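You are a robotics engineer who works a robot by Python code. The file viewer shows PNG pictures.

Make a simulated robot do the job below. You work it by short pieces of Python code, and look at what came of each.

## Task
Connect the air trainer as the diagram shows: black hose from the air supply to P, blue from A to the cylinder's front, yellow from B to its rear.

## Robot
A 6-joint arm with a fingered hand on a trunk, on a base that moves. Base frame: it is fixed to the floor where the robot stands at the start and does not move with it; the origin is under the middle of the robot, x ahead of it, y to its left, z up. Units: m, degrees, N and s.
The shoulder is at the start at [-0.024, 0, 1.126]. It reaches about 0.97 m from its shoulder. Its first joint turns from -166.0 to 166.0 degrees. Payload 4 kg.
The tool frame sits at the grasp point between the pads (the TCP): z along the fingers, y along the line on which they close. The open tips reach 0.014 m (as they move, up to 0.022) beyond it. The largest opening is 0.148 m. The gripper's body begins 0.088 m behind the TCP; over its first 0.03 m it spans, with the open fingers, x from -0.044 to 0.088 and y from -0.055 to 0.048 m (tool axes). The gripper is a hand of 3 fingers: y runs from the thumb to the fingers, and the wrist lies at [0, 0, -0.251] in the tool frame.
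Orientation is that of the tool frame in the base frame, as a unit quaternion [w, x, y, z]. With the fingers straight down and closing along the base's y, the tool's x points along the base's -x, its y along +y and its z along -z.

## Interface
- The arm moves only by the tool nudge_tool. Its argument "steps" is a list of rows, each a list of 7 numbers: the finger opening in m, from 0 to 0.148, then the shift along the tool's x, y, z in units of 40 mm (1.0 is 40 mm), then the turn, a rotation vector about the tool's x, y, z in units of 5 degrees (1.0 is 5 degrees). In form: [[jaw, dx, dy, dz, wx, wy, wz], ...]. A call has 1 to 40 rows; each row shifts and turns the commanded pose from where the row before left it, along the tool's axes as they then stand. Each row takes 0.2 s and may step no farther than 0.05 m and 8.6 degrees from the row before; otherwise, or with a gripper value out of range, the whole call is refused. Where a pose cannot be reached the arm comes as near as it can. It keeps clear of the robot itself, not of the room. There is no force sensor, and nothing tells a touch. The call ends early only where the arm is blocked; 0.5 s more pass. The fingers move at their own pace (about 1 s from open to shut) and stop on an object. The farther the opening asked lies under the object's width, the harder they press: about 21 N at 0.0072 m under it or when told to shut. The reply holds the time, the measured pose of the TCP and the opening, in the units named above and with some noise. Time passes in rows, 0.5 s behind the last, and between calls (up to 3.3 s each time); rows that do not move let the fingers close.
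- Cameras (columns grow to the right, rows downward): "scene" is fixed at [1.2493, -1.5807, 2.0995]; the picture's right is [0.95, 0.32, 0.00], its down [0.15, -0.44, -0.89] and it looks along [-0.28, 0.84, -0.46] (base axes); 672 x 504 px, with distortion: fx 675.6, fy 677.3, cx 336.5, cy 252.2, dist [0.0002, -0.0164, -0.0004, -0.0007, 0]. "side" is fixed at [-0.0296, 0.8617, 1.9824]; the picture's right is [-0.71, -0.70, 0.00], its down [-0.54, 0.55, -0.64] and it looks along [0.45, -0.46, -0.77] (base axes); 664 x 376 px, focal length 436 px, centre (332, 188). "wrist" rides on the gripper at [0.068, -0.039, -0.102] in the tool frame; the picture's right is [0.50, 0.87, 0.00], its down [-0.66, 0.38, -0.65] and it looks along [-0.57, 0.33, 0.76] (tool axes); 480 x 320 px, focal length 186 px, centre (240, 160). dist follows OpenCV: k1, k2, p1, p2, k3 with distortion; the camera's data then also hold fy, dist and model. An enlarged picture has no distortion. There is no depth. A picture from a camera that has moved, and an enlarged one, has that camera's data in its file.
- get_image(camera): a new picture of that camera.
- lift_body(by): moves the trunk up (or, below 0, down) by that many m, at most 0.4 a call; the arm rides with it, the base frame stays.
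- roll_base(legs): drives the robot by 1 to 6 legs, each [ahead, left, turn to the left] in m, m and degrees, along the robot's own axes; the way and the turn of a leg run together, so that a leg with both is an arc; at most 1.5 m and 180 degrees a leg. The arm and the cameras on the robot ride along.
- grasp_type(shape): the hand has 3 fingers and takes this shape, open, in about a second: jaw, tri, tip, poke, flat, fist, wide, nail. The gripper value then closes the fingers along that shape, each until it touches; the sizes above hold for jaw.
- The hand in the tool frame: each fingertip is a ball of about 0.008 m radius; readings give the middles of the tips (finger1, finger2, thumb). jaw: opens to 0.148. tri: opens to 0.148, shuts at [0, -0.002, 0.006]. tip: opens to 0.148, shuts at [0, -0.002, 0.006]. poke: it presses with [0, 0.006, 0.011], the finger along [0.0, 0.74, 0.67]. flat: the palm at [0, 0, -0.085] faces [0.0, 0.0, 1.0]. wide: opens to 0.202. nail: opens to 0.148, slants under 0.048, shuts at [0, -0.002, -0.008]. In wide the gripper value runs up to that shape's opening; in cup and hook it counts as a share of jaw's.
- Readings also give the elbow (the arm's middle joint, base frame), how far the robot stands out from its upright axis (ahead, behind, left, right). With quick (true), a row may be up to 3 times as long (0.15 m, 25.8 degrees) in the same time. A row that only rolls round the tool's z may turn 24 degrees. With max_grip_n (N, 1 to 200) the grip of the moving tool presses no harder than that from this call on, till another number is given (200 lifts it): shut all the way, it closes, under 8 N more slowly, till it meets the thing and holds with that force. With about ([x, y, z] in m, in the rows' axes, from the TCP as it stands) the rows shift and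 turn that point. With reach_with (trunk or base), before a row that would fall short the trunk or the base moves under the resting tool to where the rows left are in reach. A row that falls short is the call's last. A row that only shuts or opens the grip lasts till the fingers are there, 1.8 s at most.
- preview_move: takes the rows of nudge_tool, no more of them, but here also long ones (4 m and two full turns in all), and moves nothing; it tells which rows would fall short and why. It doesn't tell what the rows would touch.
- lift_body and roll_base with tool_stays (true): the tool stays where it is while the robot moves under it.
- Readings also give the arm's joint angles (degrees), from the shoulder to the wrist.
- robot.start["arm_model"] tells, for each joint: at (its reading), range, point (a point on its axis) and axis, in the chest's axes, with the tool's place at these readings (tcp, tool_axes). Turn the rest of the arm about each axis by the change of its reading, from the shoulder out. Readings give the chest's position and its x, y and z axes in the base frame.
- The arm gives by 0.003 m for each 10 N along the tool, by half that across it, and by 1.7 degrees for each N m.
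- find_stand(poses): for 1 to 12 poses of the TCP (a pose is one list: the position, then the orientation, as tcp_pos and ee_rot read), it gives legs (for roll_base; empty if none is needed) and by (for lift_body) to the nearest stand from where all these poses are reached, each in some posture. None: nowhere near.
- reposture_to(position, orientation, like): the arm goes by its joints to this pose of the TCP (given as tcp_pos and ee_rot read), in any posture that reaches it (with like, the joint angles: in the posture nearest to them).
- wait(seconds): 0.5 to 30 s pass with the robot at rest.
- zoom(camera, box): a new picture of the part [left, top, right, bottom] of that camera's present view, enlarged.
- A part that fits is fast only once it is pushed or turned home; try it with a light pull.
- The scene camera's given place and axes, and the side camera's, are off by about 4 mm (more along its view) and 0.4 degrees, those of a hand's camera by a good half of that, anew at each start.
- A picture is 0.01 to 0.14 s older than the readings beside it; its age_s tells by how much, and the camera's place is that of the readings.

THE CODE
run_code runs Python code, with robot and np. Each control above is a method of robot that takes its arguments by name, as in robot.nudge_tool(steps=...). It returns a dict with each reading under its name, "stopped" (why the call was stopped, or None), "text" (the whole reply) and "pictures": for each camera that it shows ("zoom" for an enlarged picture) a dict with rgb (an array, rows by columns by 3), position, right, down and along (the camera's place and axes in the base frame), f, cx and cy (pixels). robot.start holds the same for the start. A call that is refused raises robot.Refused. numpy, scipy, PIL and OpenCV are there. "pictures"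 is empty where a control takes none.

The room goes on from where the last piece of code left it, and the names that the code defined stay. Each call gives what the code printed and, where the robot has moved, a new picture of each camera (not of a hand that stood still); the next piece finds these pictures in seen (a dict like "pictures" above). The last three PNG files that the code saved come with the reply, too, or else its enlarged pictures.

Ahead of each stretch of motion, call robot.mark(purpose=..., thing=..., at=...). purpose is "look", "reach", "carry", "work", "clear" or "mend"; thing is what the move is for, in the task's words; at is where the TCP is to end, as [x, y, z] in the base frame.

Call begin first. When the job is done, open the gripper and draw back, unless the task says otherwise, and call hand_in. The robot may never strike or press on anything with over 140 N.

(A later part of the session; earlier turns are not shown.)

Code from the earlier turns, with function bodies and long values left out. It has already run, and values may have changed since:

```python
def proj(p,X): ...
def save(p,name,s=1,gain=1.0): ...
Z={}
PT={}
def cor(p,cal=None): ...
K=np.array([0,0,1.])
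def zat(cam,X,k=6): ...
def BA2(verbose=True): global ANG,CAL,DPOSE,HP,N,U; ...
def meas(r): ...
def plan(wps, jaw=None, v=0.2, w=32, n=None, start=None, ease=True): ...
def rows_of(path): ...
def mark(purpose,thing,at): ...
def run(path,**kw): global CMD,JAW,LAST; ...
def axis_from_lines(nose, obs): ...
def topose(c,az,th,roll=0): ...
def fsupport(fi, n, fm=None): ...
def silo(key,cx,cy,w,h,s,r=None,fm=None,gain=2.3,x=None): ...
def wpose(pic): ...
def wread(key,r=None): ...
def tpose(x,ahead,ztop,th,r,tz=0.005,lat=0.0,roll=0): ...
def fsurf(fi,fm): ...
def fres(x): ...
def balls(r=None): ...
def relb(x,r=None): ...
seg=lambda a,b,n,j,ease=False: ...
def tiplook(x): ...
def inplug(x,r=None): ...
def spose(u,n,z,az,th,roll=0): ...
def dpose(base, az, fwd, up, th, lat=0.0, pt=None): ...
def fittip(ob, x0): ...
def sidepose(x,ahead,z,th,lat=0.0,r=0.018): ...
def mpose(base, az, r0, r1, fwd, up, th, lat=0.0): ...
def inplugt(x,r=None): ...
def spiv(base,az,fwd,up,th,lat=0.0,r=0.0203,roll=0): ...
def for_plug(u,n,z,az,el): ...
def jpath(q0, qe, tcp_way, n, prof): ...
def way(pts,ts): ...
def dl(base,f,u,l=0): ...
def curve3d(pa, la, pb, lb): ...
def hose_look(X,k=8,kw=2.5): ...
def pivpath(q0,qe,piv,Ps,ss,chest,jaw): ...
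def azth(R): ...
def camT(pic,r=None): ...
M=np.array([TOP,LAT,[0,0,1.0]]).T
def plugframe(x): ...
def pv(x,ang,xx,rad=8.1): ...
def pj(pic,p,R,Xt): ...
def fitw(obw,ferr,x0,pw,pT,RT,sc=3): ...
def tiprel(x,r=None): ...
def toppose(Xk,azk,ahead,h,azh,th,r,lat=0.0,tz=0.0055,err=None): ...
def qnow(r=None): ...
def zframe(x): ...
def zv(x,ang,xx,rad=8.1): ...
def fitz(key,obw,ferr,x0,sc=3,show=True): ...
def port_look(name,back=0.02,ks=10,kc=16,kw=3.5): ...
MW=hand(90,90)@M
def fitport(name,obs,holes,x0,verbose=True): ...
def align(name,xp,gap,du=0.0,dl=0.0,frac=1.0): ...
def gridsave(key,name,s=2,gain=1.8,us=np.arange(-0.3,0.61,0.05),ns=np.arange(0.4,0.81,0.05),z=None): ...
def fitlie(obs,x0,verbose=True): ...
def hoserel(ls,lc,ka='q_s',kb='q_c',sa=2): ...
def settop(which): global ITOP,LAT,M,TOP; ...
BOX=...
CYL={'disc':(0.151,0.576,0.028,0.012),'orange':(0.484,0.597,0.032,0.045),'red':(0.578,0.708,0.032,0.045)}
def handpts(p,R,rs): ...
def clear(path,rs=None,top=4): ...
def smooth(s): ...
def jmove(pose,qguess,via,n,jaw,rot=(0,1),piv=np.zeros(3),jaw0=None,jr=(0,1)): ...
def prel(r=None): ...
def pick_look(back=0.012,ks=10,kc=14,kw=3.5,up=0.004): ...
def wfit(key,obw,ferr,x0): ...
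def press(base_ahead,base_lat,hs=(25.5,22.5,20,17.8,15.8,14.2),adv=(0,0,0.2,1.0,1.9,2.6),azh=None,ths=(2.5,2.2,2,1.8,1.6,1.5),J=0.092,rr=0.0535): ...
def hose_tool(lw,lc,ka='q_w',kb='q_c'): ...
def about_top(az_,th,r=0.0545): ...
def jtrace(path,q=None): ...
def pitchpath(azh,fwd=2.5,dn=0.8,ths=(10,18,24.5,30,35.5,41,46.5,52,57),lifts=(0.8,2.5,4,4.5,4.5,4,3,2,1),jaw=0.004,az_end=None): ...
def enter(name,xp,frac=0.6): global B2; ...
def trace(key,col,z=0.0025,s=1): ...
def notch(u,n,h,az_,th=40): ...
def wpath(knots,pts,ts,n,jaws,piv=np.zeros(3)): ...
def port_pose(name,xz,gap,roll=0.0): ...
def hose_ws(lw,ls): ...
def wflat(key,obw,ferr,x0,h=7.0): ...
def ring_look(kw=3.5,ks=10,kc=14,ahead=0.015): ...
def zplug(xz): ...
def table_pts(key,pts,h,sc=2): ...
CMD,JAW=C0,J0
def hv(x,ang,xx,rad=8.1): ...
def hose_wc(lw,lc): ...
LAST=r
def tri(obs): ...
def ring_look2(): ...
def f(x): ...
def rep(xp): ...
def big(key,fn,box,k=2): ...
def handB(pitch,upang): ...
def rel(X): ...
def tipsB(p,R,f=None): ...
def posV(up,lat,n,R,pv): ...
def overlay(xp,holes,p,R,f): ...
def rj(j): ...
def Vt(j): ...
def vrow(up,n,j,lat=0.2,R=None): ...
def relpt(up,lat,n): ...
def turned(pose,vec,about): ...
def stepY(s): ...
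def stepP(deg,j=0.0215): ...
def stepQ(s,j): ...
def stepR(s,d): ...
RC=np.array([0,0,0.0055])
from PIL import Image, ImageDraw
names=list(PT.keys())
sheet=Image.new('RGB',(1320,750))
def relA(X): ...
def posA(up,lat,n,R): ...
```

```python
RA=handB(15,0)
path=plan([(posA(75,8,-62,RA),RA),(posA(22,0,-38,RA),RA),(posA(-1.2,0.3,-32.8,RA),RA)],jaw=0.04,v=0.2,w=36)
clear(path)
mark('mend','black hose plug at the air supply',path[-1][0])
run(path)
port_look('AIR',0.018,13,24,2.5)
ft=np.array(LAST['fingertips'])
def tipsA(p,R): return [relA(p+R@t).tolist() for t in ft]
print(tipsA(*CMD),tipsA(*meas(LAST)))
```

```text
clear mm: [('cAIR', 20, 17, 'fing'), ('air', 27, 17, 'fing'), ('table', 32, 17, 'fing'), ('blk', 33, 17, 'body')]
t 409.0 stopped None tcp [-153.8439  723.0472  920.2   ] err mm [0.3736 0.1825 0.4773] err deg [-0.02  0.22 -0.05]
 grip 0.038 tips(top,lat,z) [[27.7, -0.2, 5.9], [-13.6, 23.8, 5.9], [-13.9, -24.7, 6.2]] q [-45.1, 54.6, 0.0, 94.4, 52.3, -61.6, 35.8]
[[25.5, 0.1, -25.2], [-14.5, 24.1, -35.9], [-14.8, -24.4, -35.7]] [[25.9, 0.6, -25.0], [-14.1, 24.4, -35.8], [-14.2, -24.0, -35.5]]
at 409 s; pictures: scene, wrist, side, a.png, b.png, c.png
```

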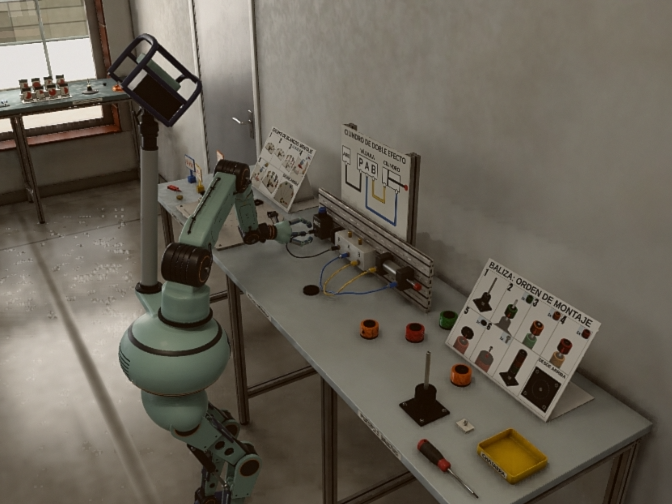

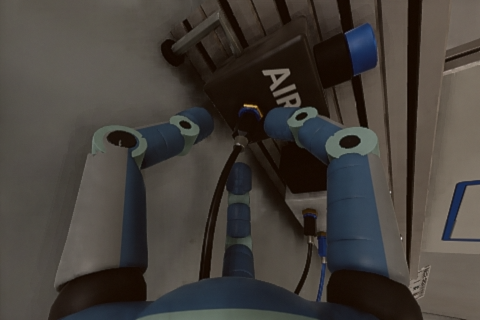

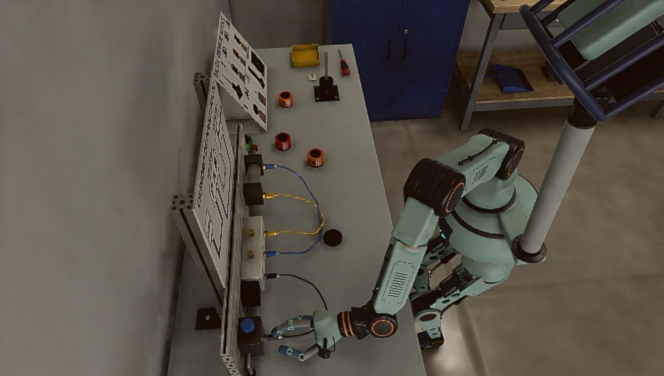

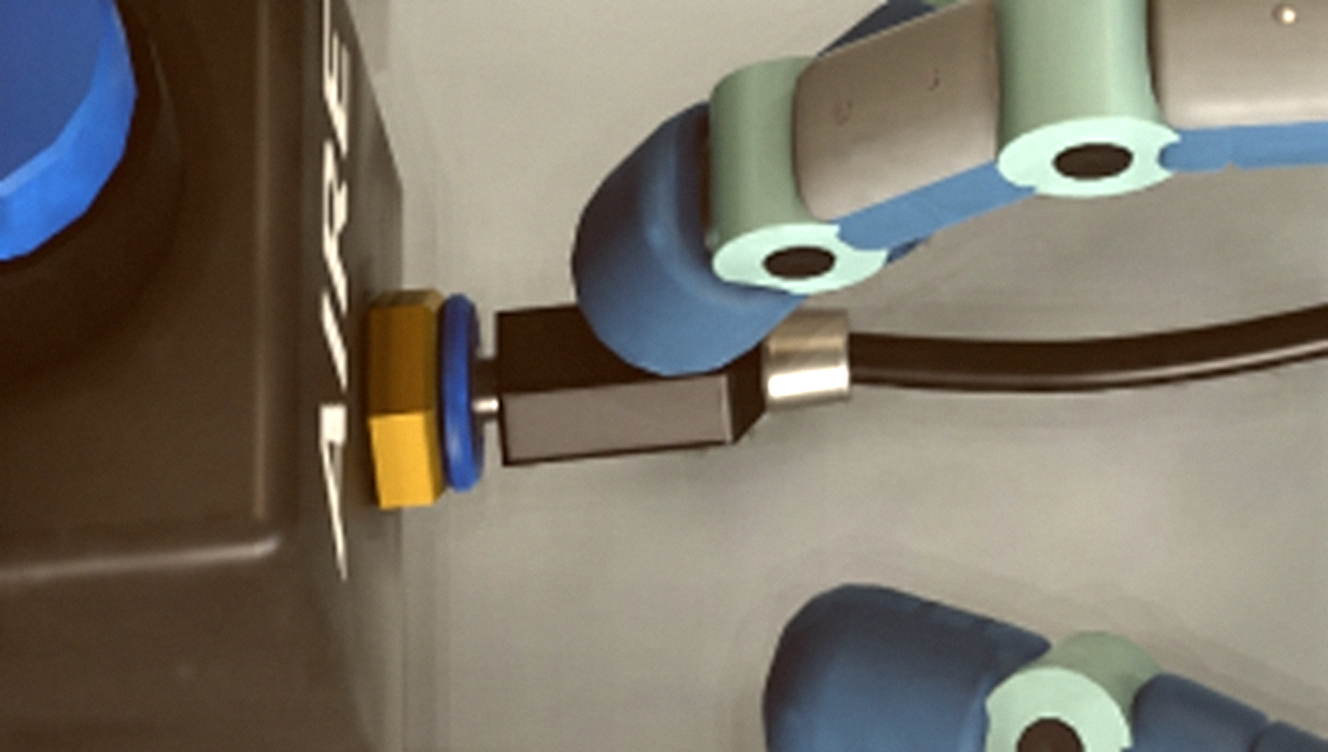

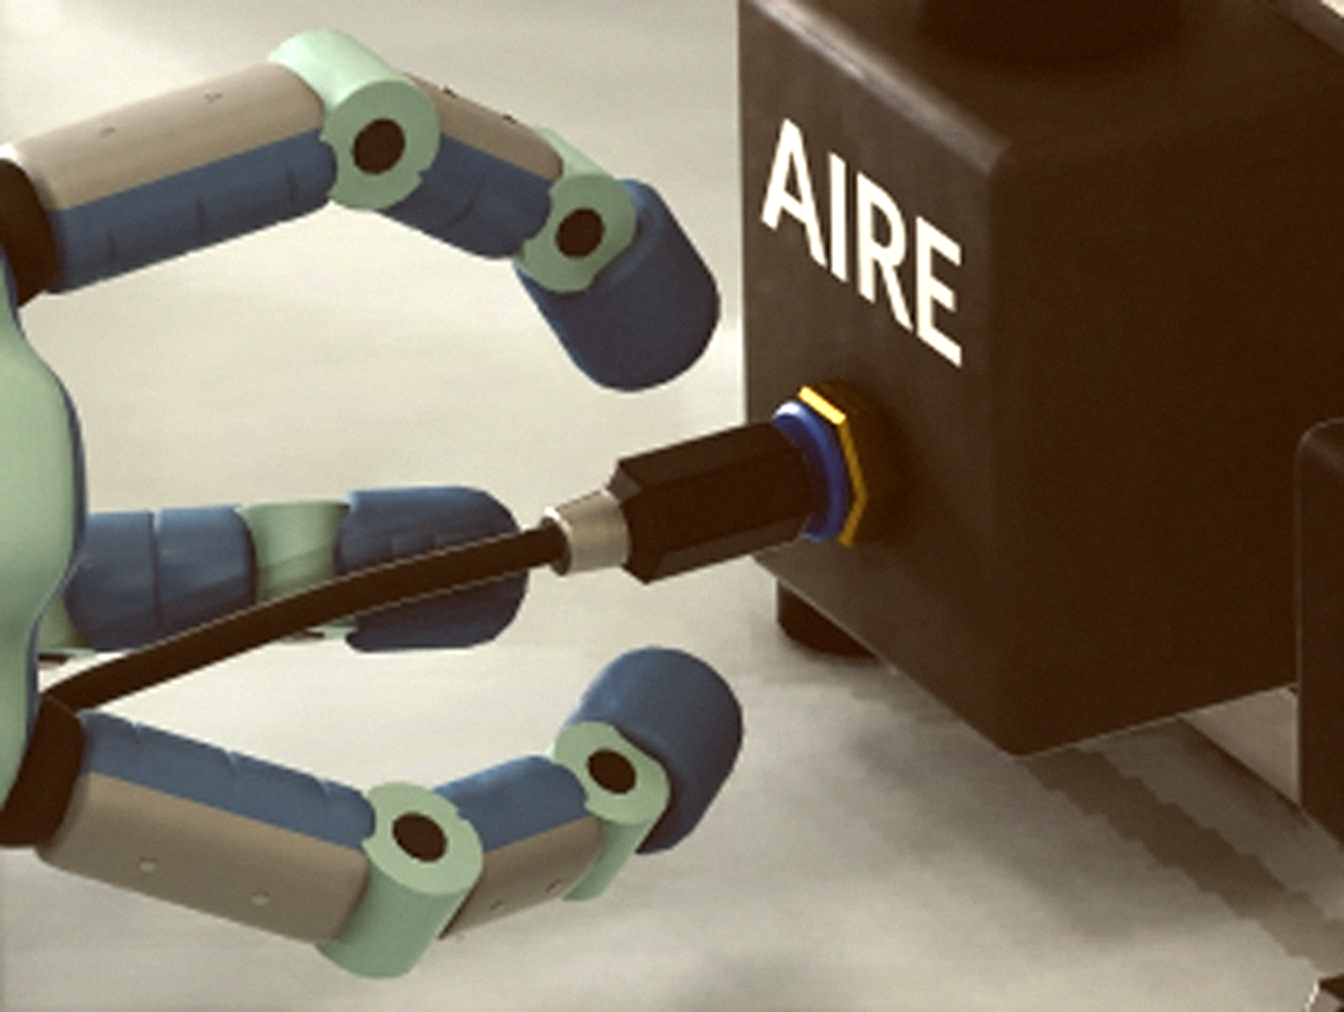

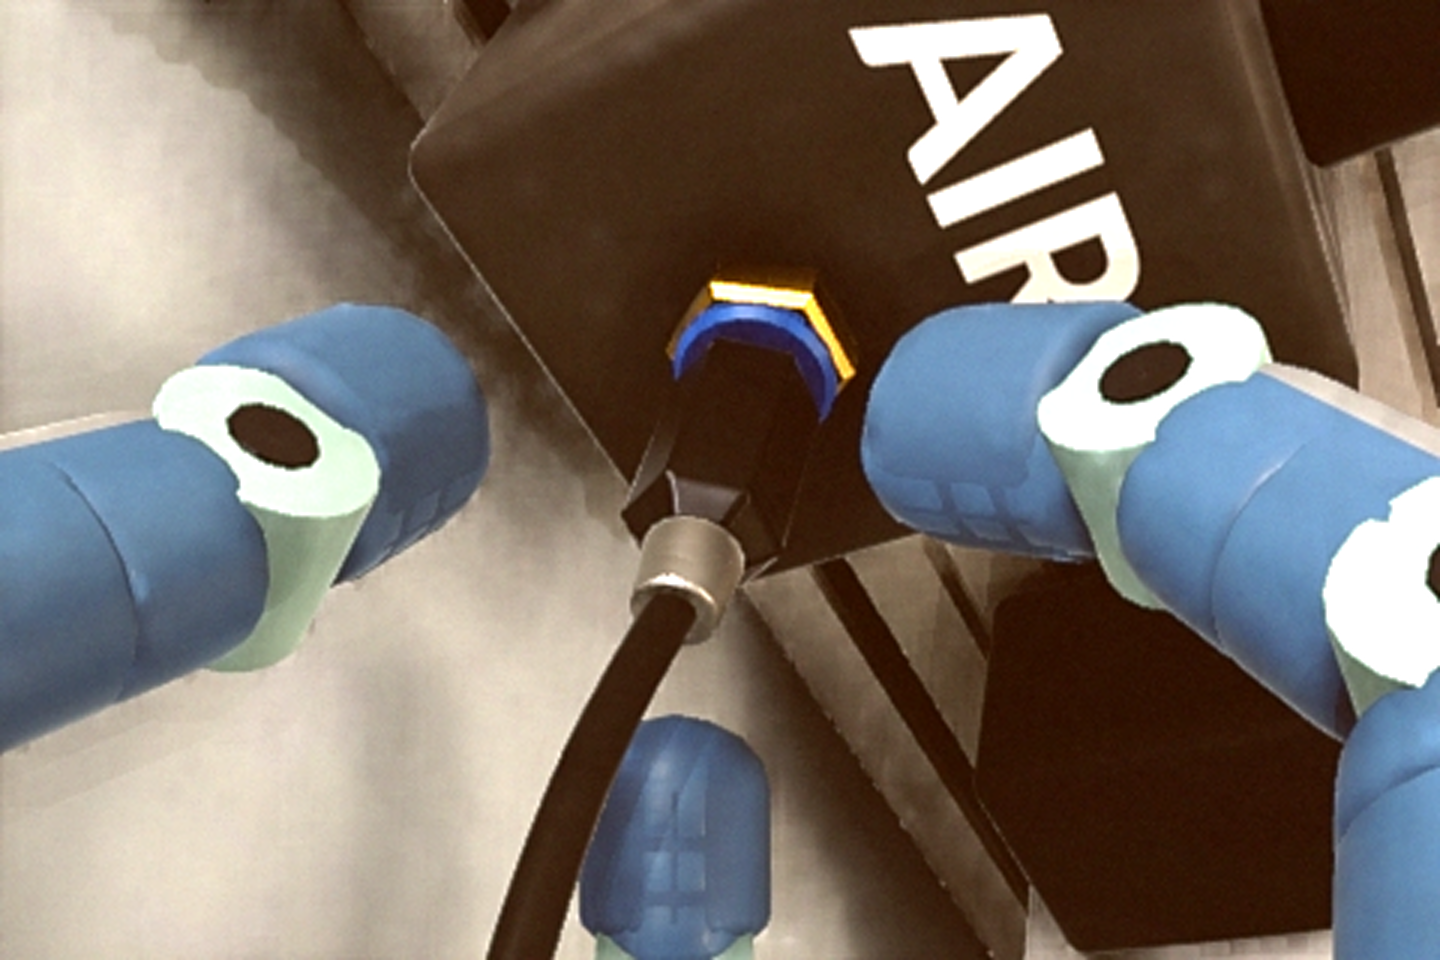

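```python
print(tri({'q_w':np.array([671,610]),'q_s':np.array([849,357]),'q_c':np.array([554,545])}))
print(tri({'q_w':np.array([671,610]),'q_c':np.array([554,545])}))
print('expected',np.round((PT['AIR']-N*0.0355-CMD[0])@CMD[1]@M*1e3,1), 'meas',np.round((PT['AIR']-N*0.0355-meas(LAST)[0])@meas(LAST)[1]@M*1e3,1))
pic=cor(Z['q_w']); pm,Rm=meas(LAST)
print('ring centre px',np.round(np.array(proj(pic,pm+Rm@RC))*3),'ferrule end px',np.round(np.array(proj(pic,PT['AIR']-N*0.0355))*3))
```

```text
(array([-1.3, -0. ,  2.9]), array([ 1.1, -1.7, -0.5, -0.7, -2.3,  2.5]))
(array([-1.3,  0.1,  2.9]), array([ 1.7, -1.5, -1.5,  2.7]))
expected [ 0.5 -0.3  2.6] meas [-0.  -0.7  2.5]
ring centre px [685. 586.] ferrule end px [680. 600.]
at 409 s; pictures: none, as the robot has not moved
```

```python
PA=(CMD[0]+N*0.0008-K*0.0005,CMD[1].copy())
mark('mend','black hose plug at the air supply',PA[0])
run([(PA[0],PA[1],0.02),(PA[0],PA[1],0.0)],max_grip_n=10)
port_look('AIR',0.018,13,24,2.5)
ft=np.array(LAST['fingertips']); print(tipsA(*CMD),tipsA(*meas(LAST)))
```

```text
t 411.3 stopped None tcp [-153.3061  723.4952  921.3   ] err mm [ 0.9114 -0.1694  2.0773] err deg [ 0.12  0.16 -0.01]
 grip 0.0071 tips(top,lat,z) [[11.3, 0.1, 5.0], [-5.8, 10.8, 5.7], [-4.1, -7.8, 6.0]] q [-45.1, 54.6, 0.0, 94.3, 52.2, -61.6, 35.8]
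[[9.3, 0.4, -29.6], [-7.3, 11.1, -33.3], [-5.7, -7.5, -32.6]] [[11.4, 1.3, -29.8], [-5.3, 12.0, -33.5], [-3.6, -6.6, -32.7]]
at 411 s; pictures: scene, wrist, side, a.png, b.png, c.png
```

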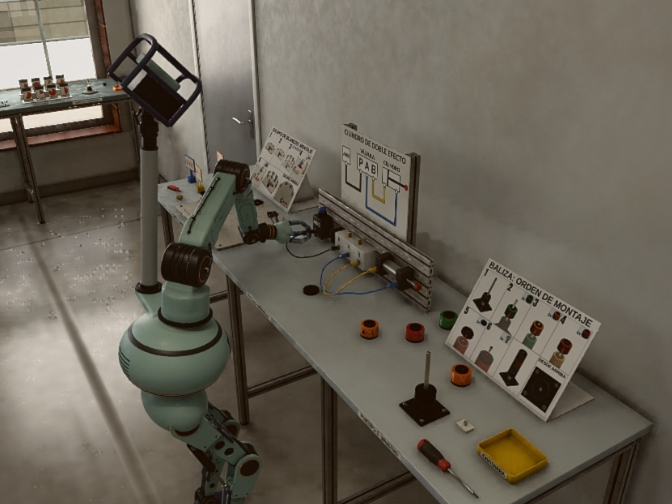

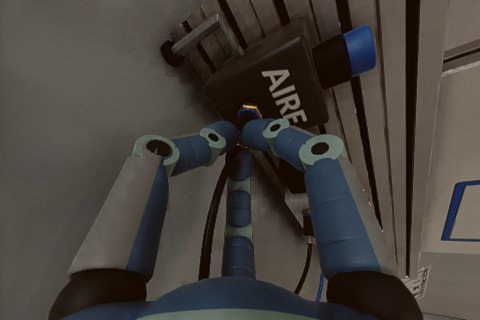

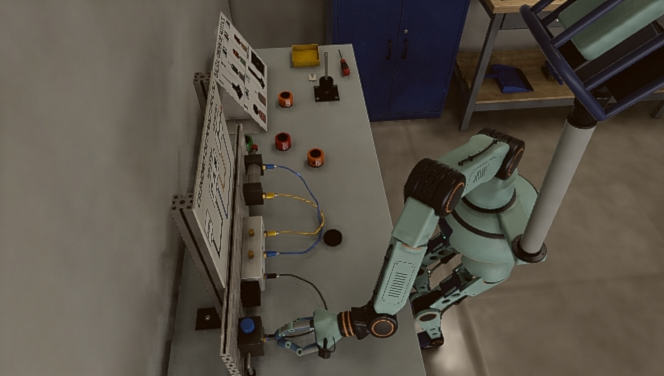

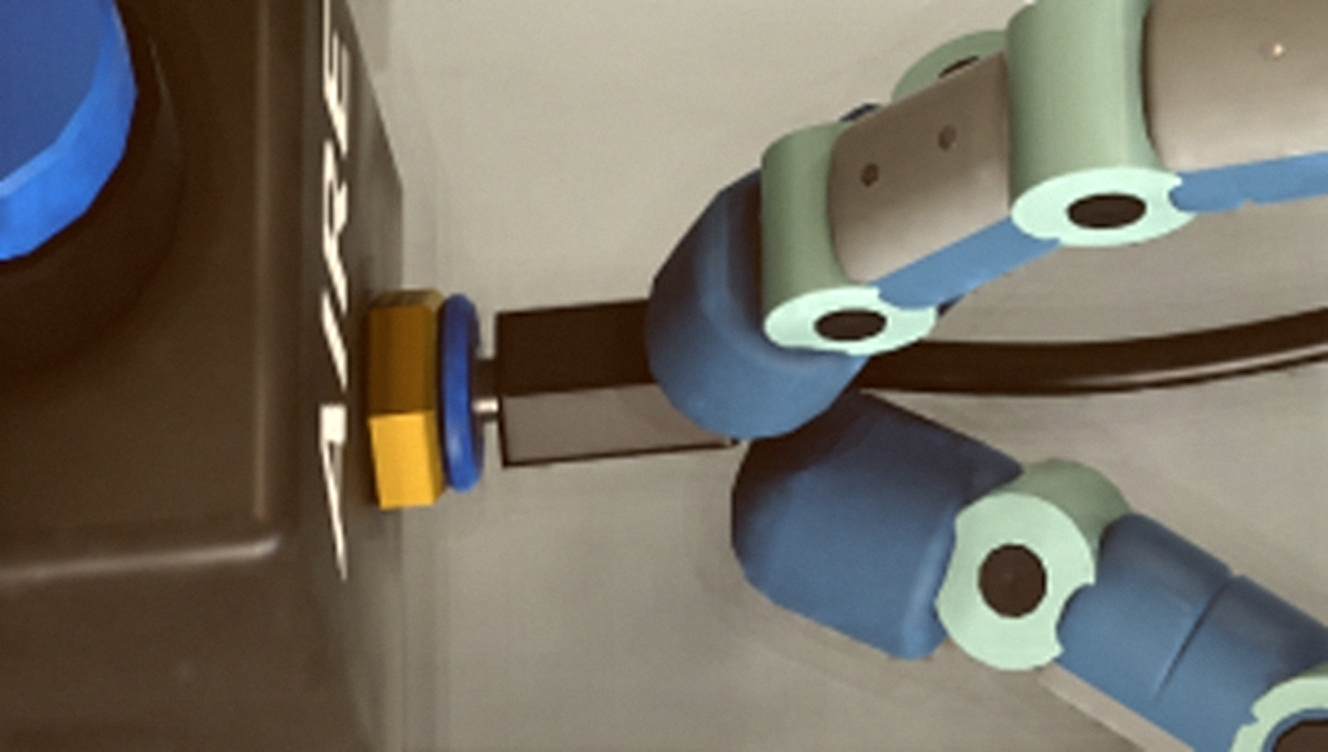

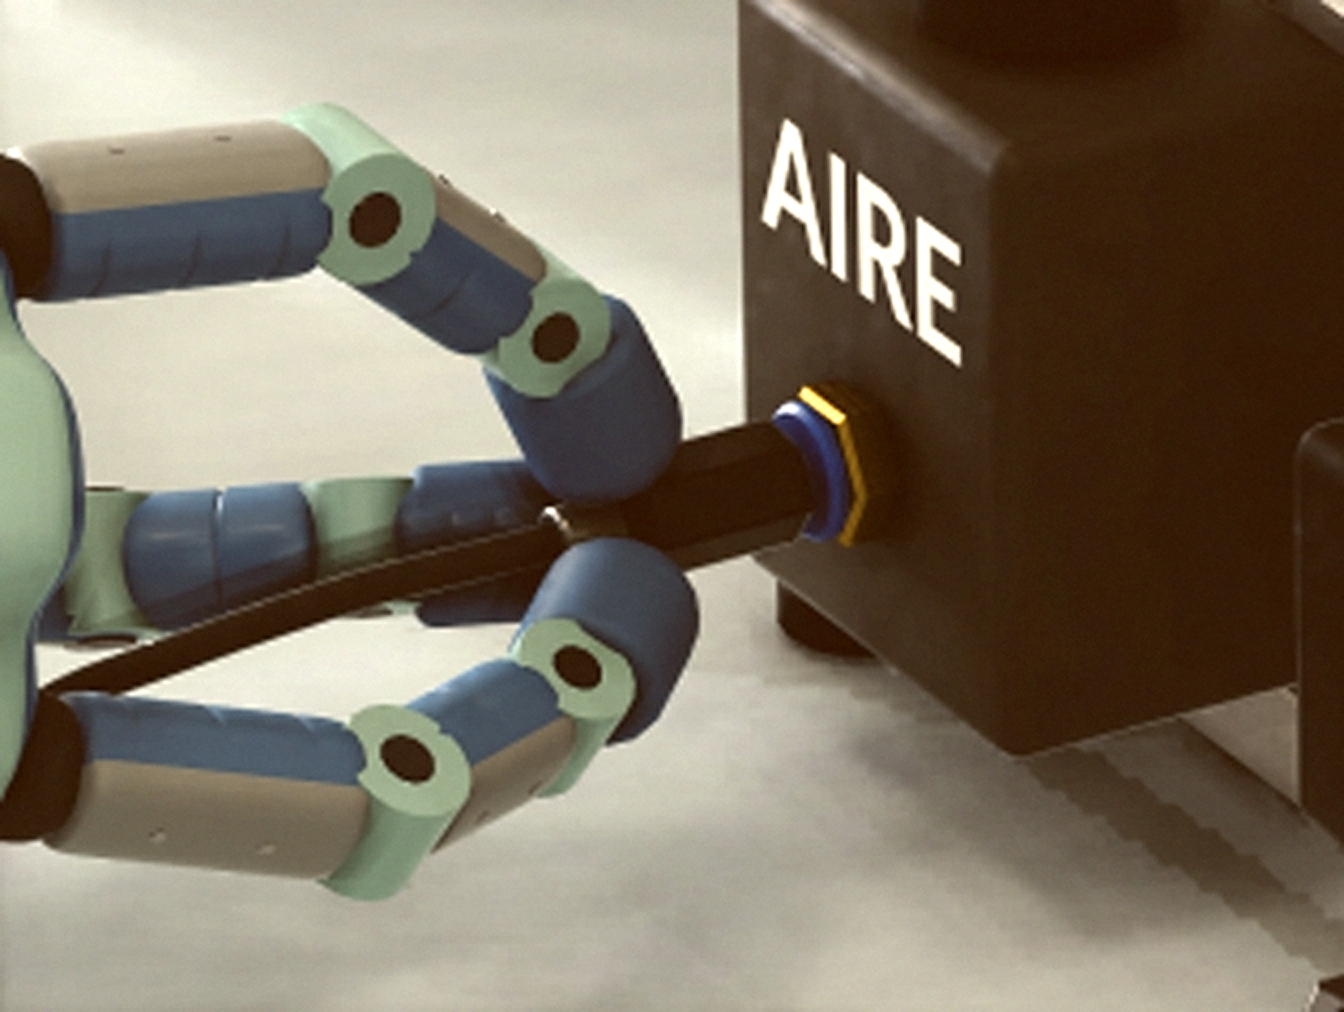

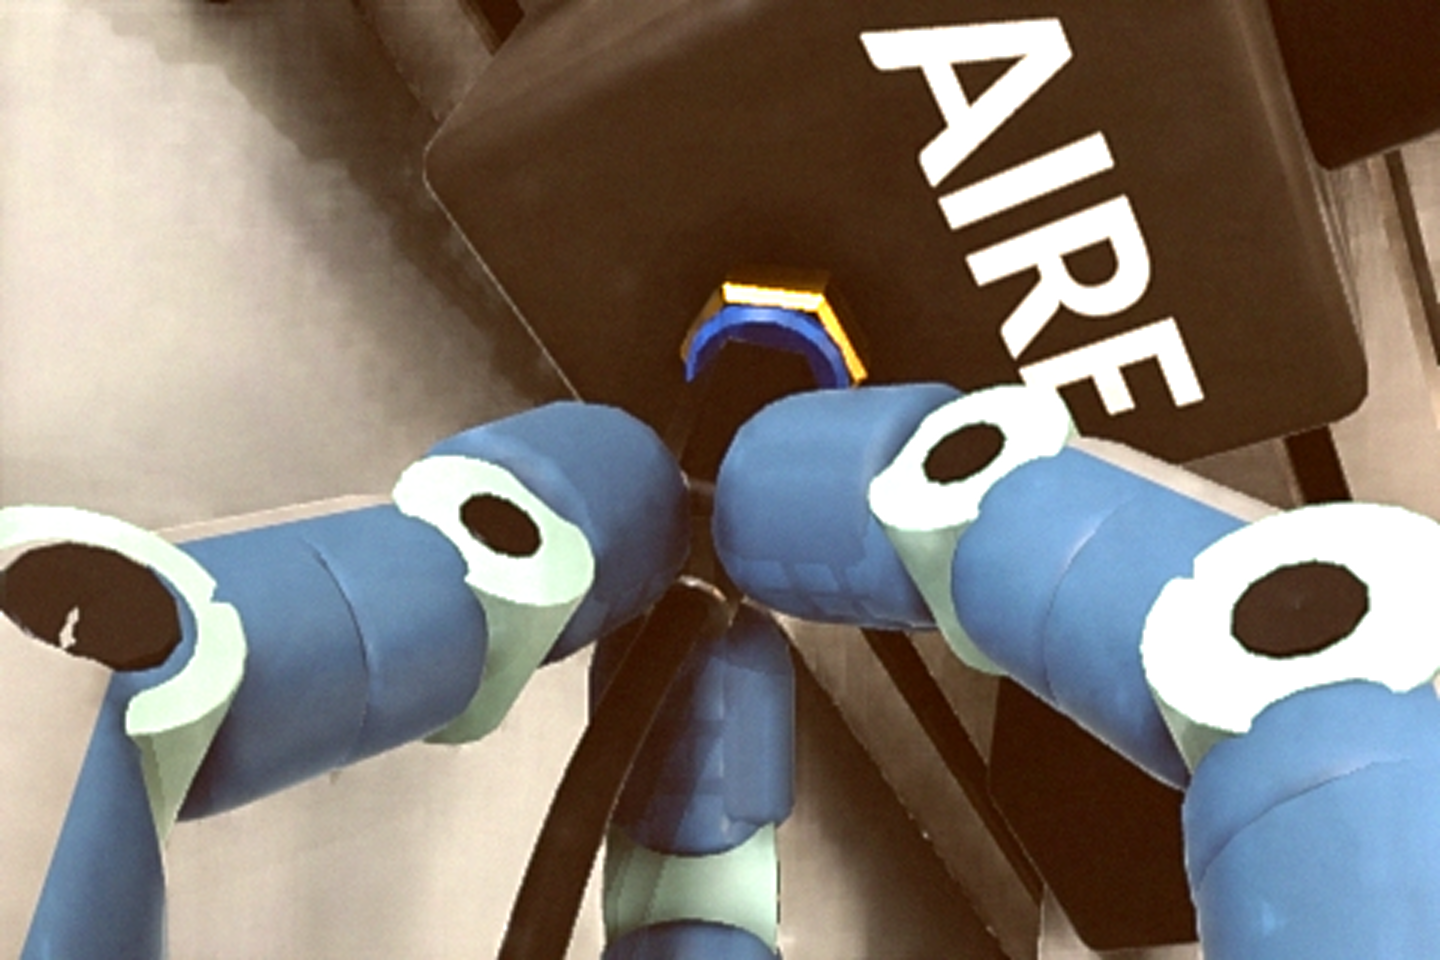

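```python
path=[(PA[0]+N*d*1e-3,PA[1],0.0) for d in (0.8,3,5.8,8.3,10,10.8)]
mark('work','black hose plug into the air supply',PA[0]+N*0.0025)
run(path,max_grip_n=14)
port_look('AIR',0.018,13,24,2.5)
ft=np.array(LAST['fingertips']); print(tipsA(*CMD),tipsA(*meas(LAST)))
```

```text
t 412.7 stopped None tcp [-155.2901  727.439   923.1   ] err mm [-1.0726 -7.0256  3.8773] err deg [0.26 0.1  0.04]
 grip 0.0078 tips(top,lat,z) [[10.5, 0.3, 4.0], [-6.5, 9.7, 4.7], [-4.7, -7.1, 5.1]] q [-44.7, 54.9, 0.0, 93.3, 52.1, -61.1, 35.2]
[[8.8, 0.6, -19.9], [-7.8, 10.0, -23.7], [-6.1, -6.8, -22.8]] [[12.7, -0.4, -27.0], [-3.9, 8.9, -30.7], [-2.2, -7.9, -29.8]]
at 413 s; pictures: scene, wrist, side, a.png, b.png, c.png
```

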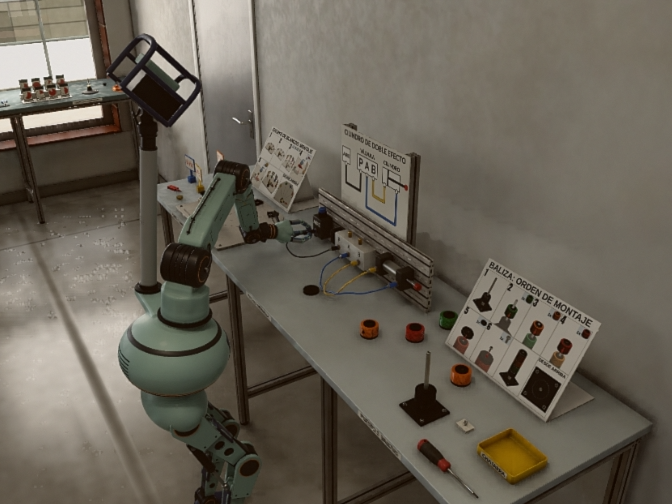

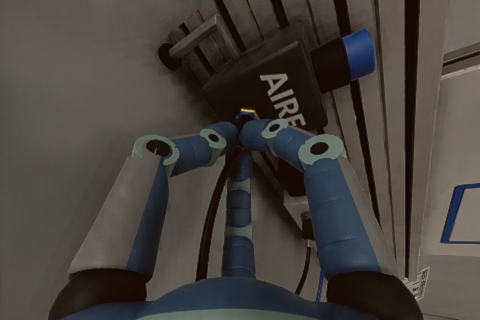

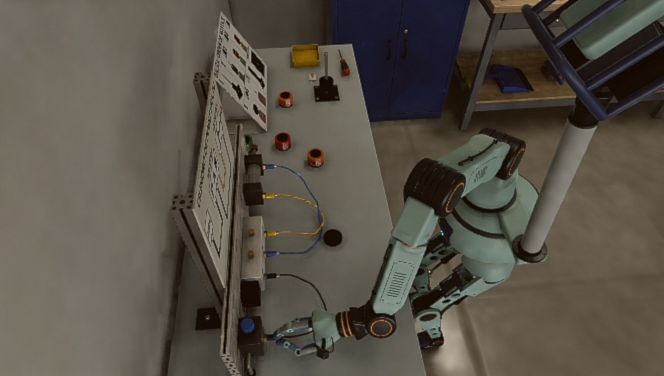

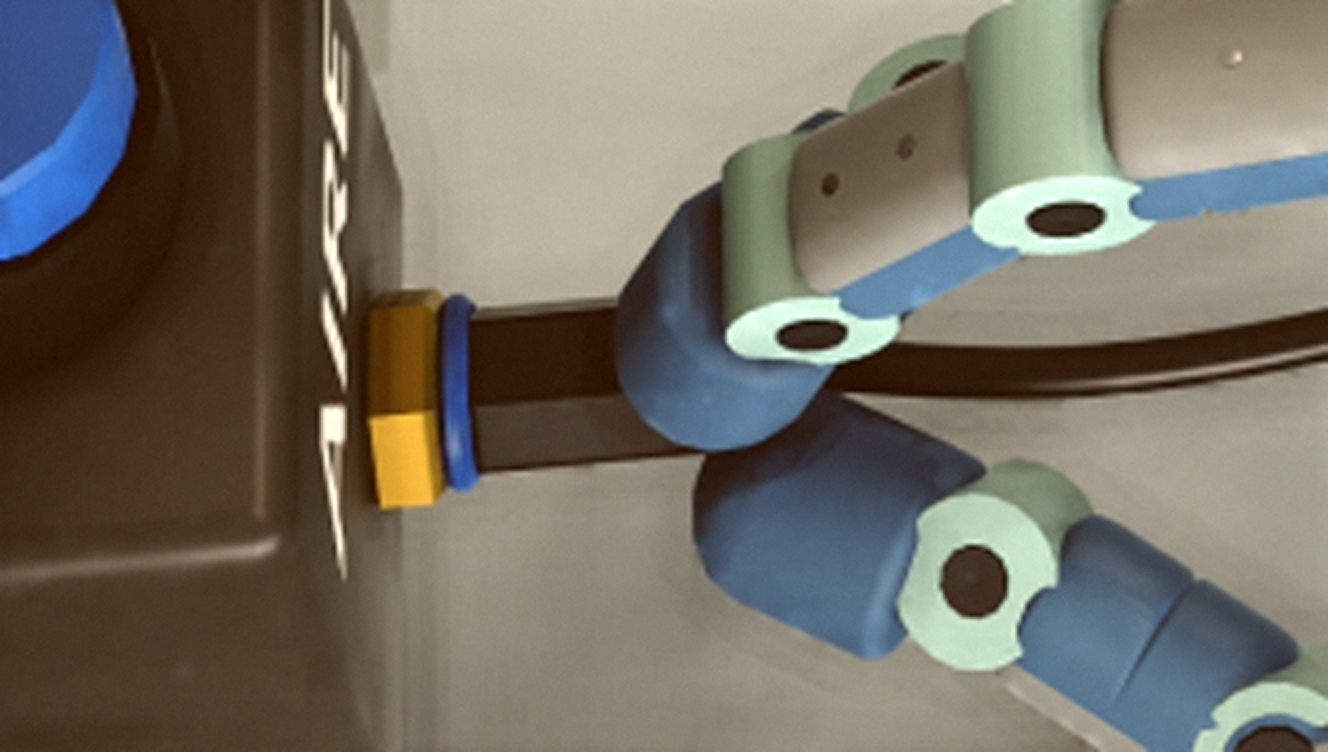

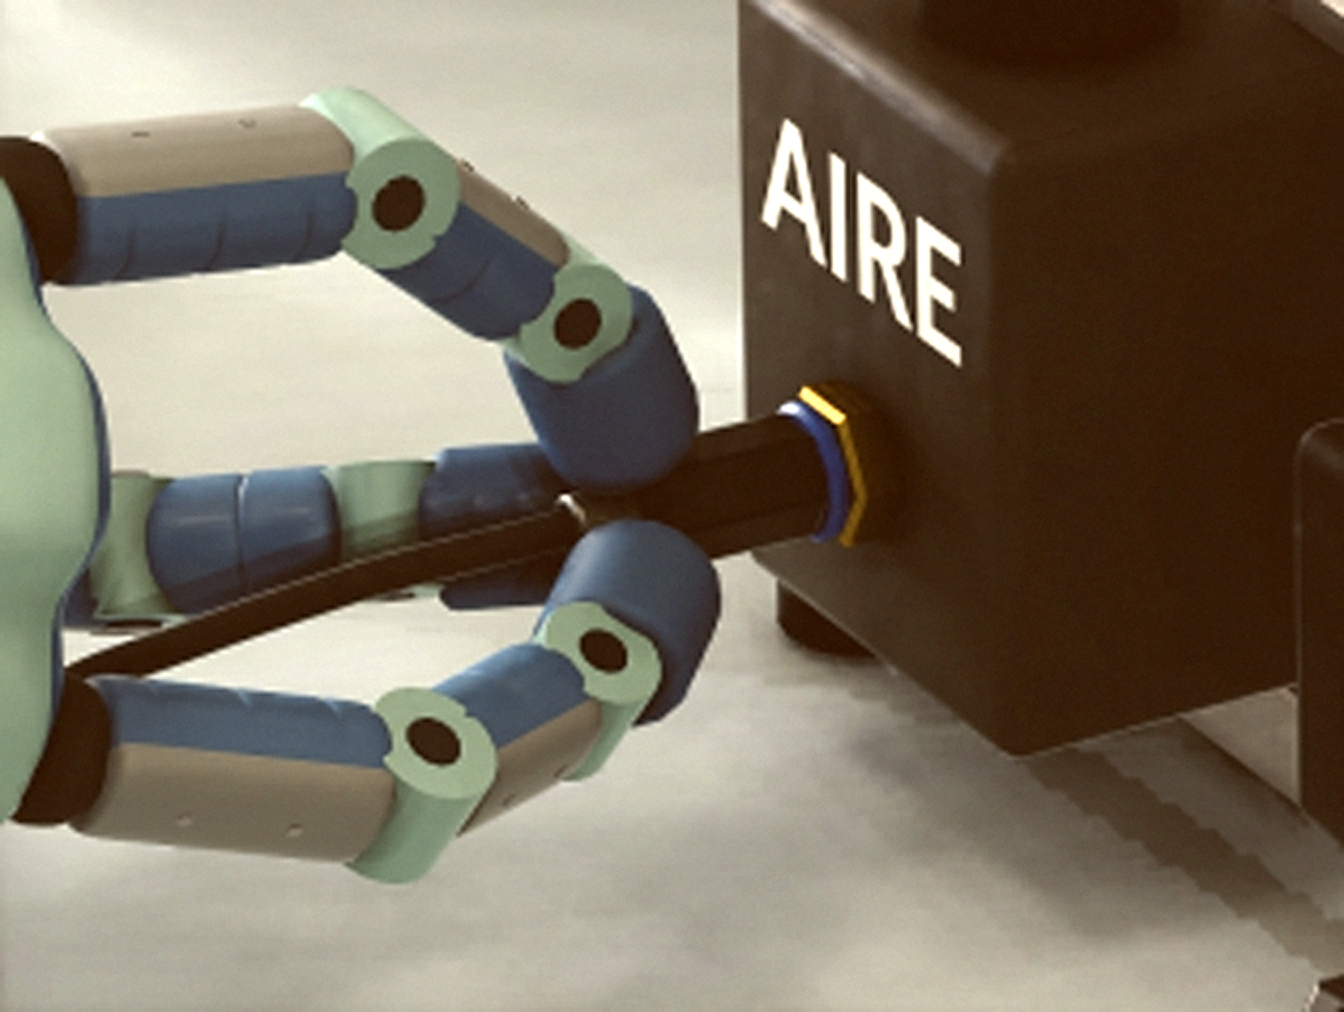

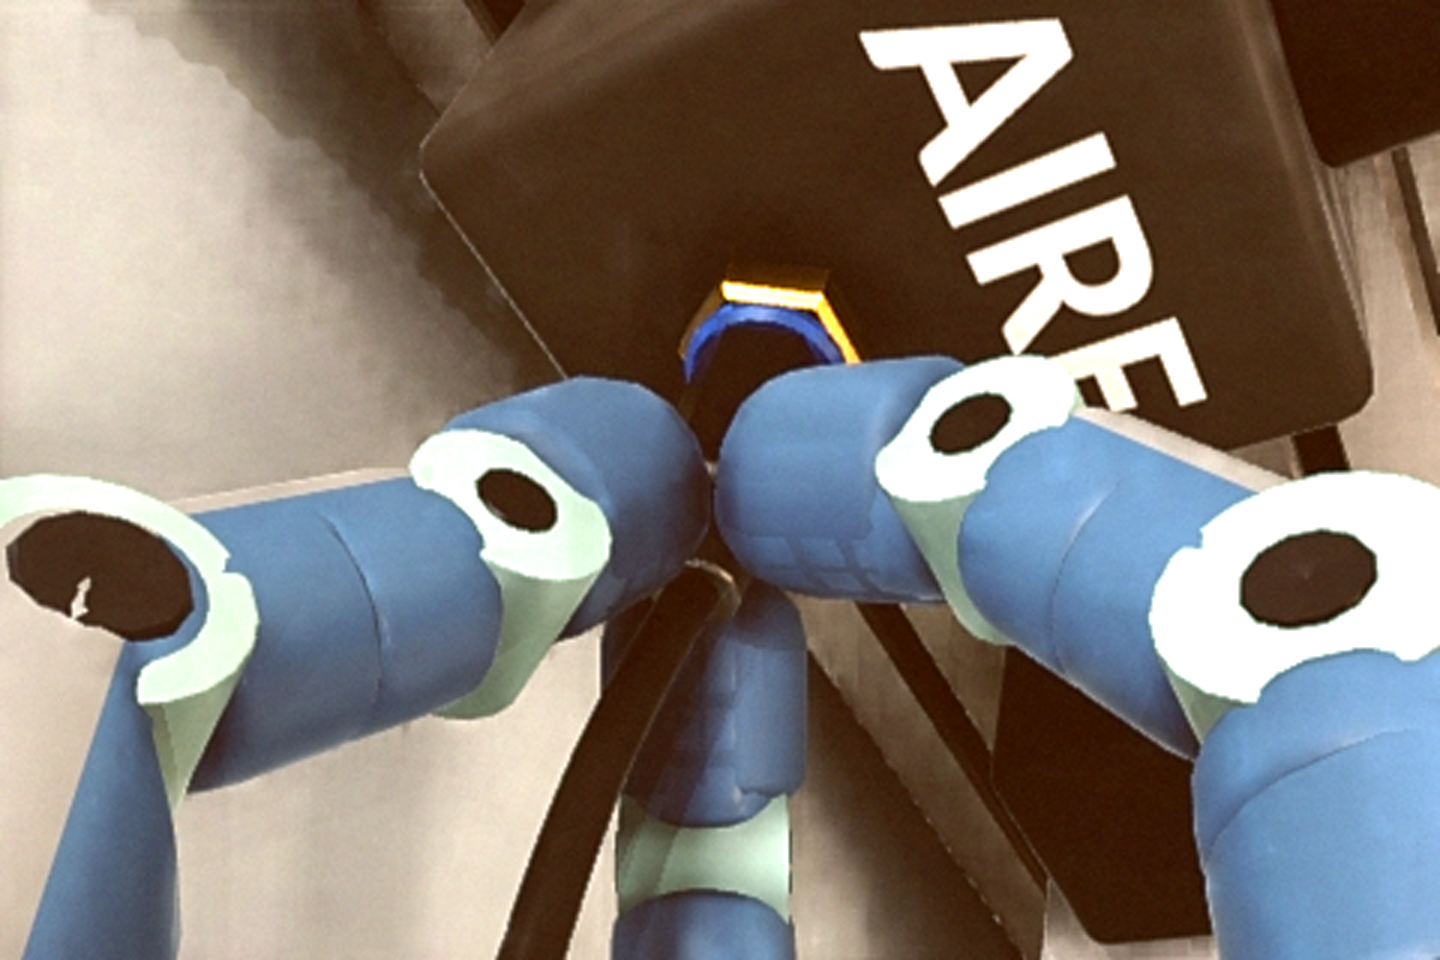

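```python
path=[(PA[0]+N*d*1e-3,PA[1],0.0) for d in (8.6,5,1.8,0.0)]
mark('work','black hose plug in the air supply (pull check)',PA[0]+N*0.0025)
run(path)
port_look('AIR',0.018,13,24,2.5)
```

```text
t 413.8 stopped None tcp [-154.7399  724.9038  922.2   ] err mm [-0.5224  1.2392  2.9773] err deg [ 0.15  0.13 -0.14]
 grip 0.0074 tips(top,lat,z) [[11.2, -0.1, 4.5], [-5.5, 10.5, 4.3], [-4.7, -7.1, 5.1]] q [-45.0, 54.7, 0.0, 94.0, 52.1, -61.6, 35.7]
at 414 s; pictures: scene, wrist, side, a.png, b.png, c.png
```

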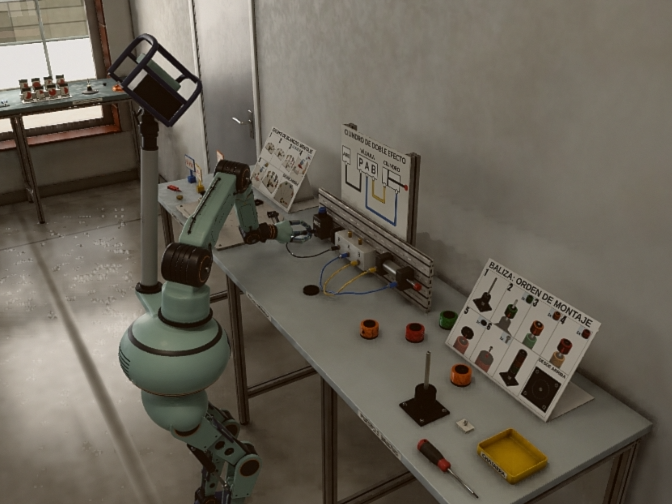

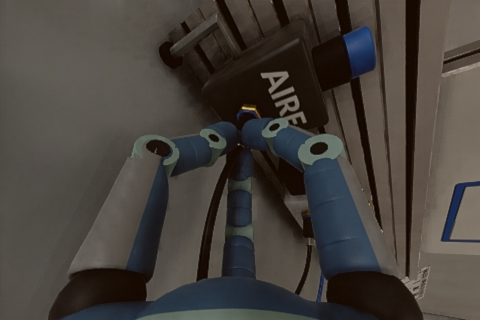

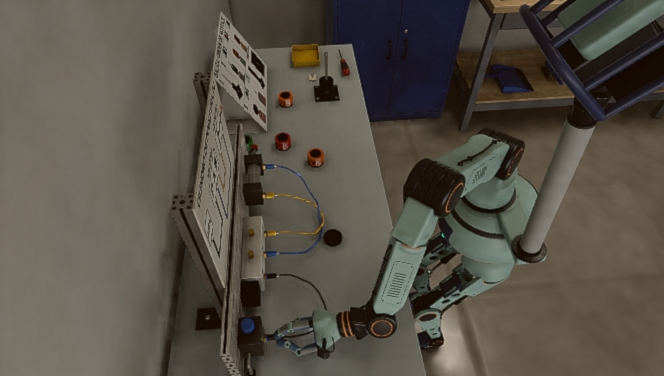

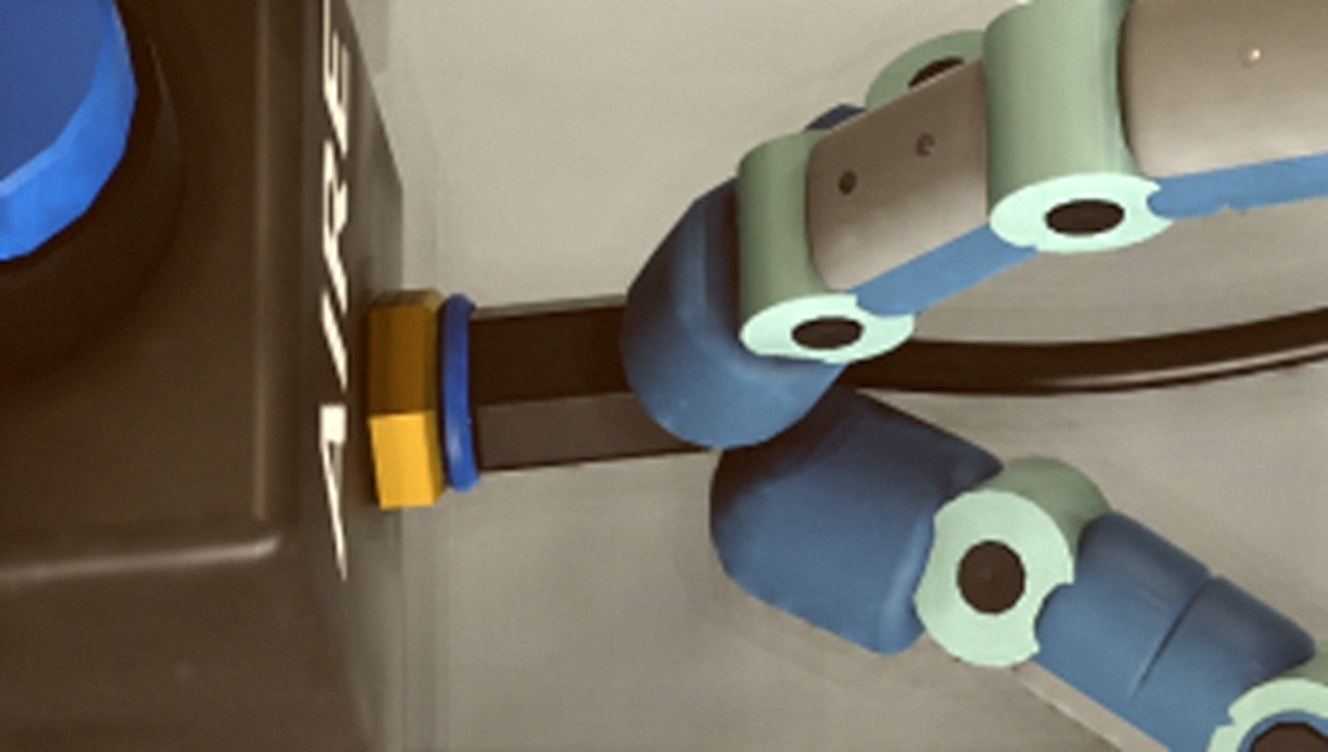

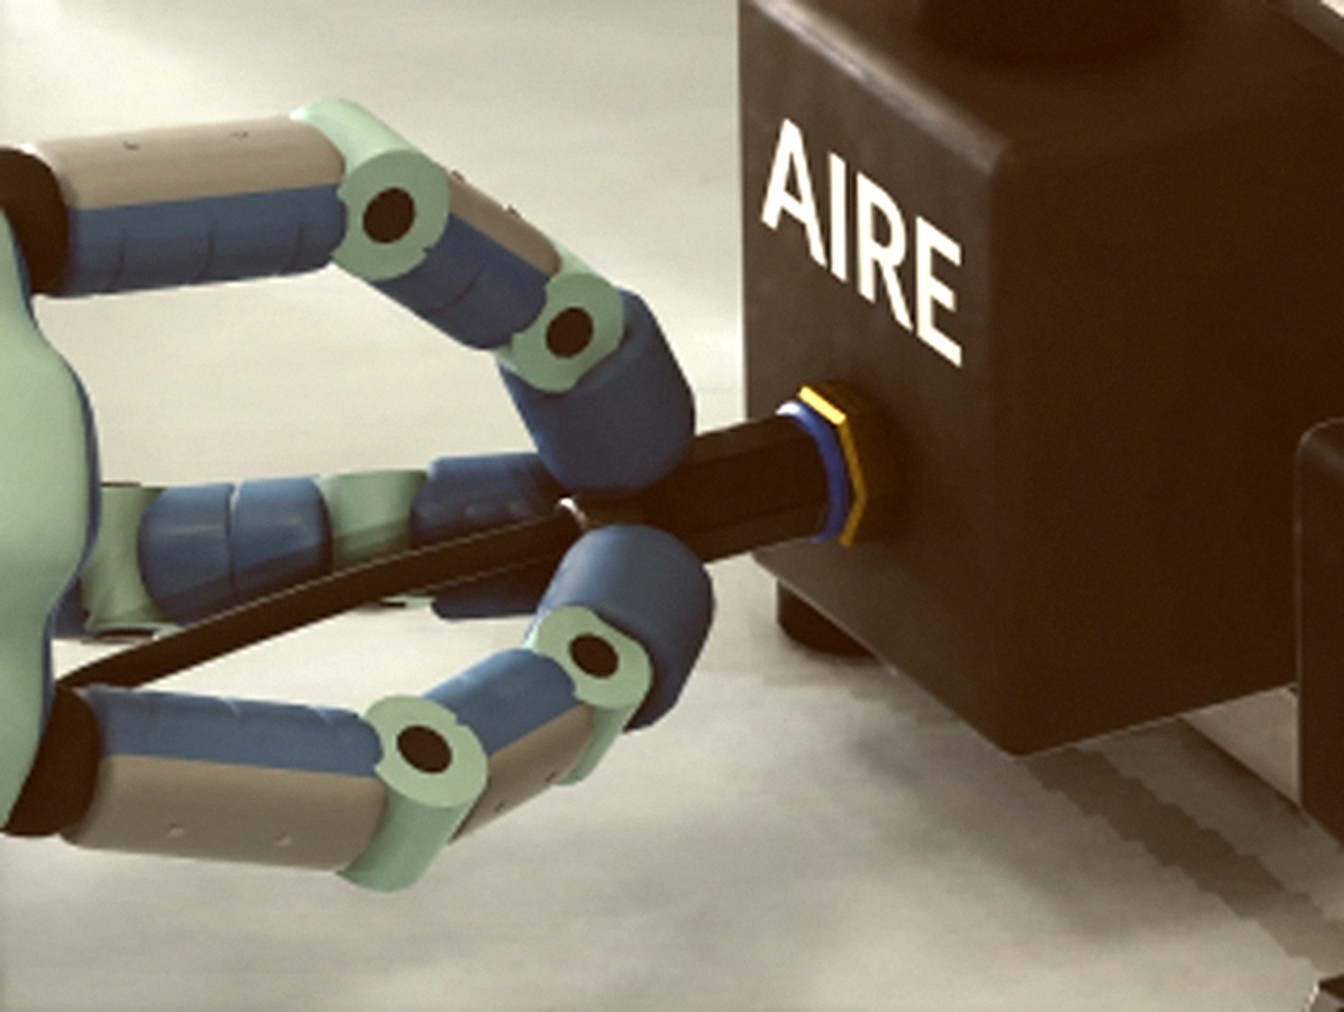

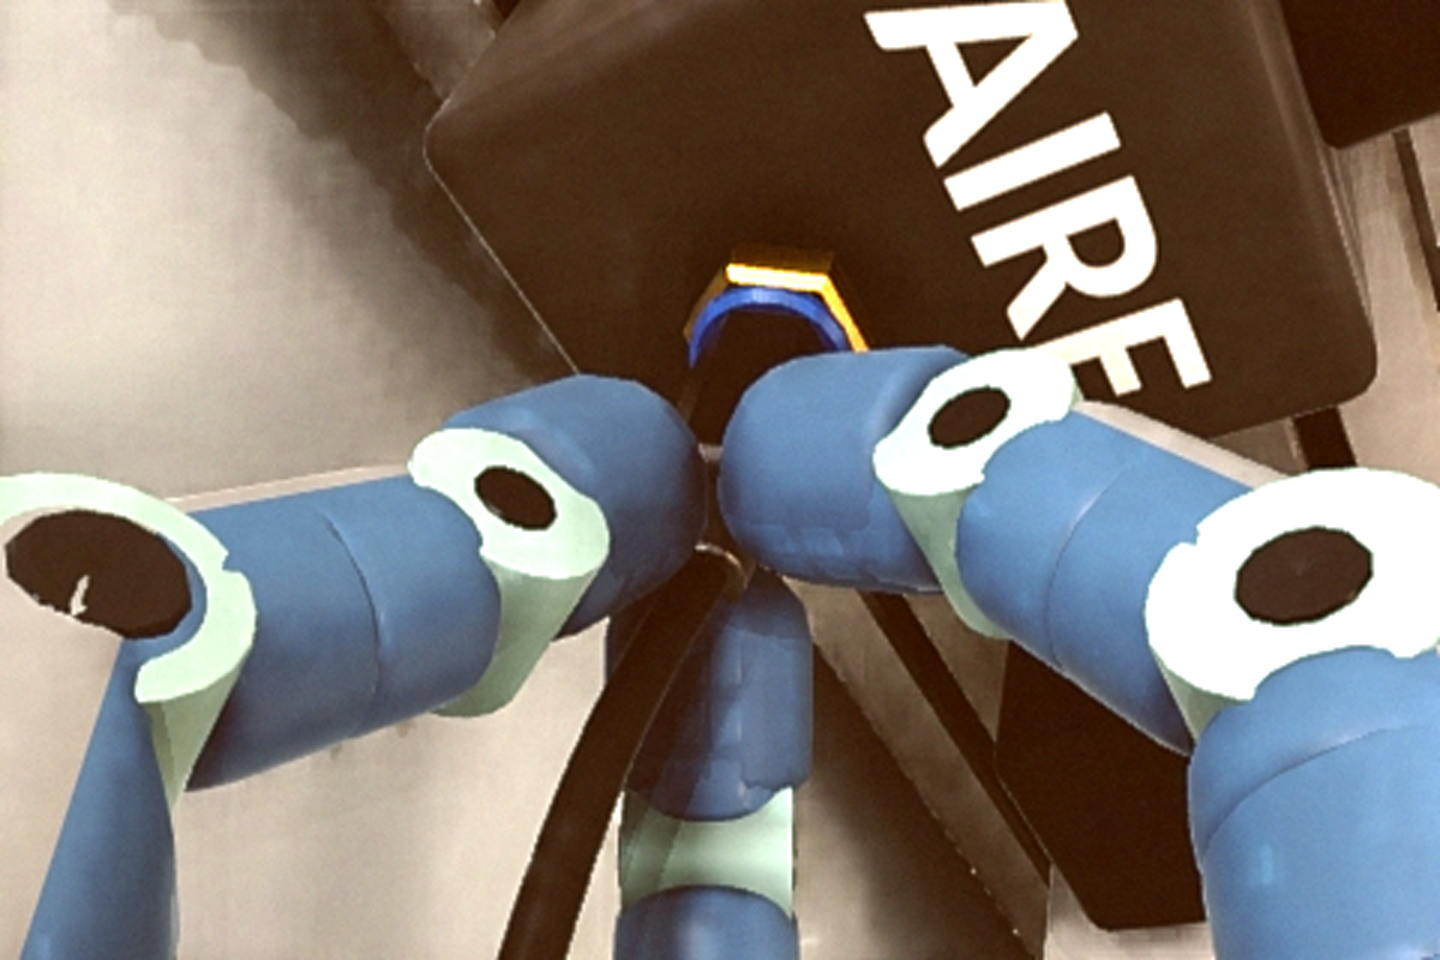

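```python
mark('work','black hose plug in the air supply (pull check)',PA[0]+N*0.0025)
run([(PA[0]-N*0.0012,PA[1],0.0)])
Z['q_s']=zat('side',PT['AIR']-N*0.018,13); save(Z['q_s'],'a.png',2,2.0)
```

```text
t 414.1 stopped None tcp [-154.6887  724.6862  922.1   ] err mm [-0.4712  2.2215  2.8773] err deg [ 0.15  0.13 -0.14]
 grip 0.0072 tips(top,lat,z) [[11.2, -0.1, 4.5], [-5.5, 10.5, 4.3], [-4.7, -7.1, 5.1]] q [-45.0, 54.7, 0.0, 94.0, 52.1, -61.6, 35.7]
at 414 s; pictures: scene, wrist, side, a.png
```

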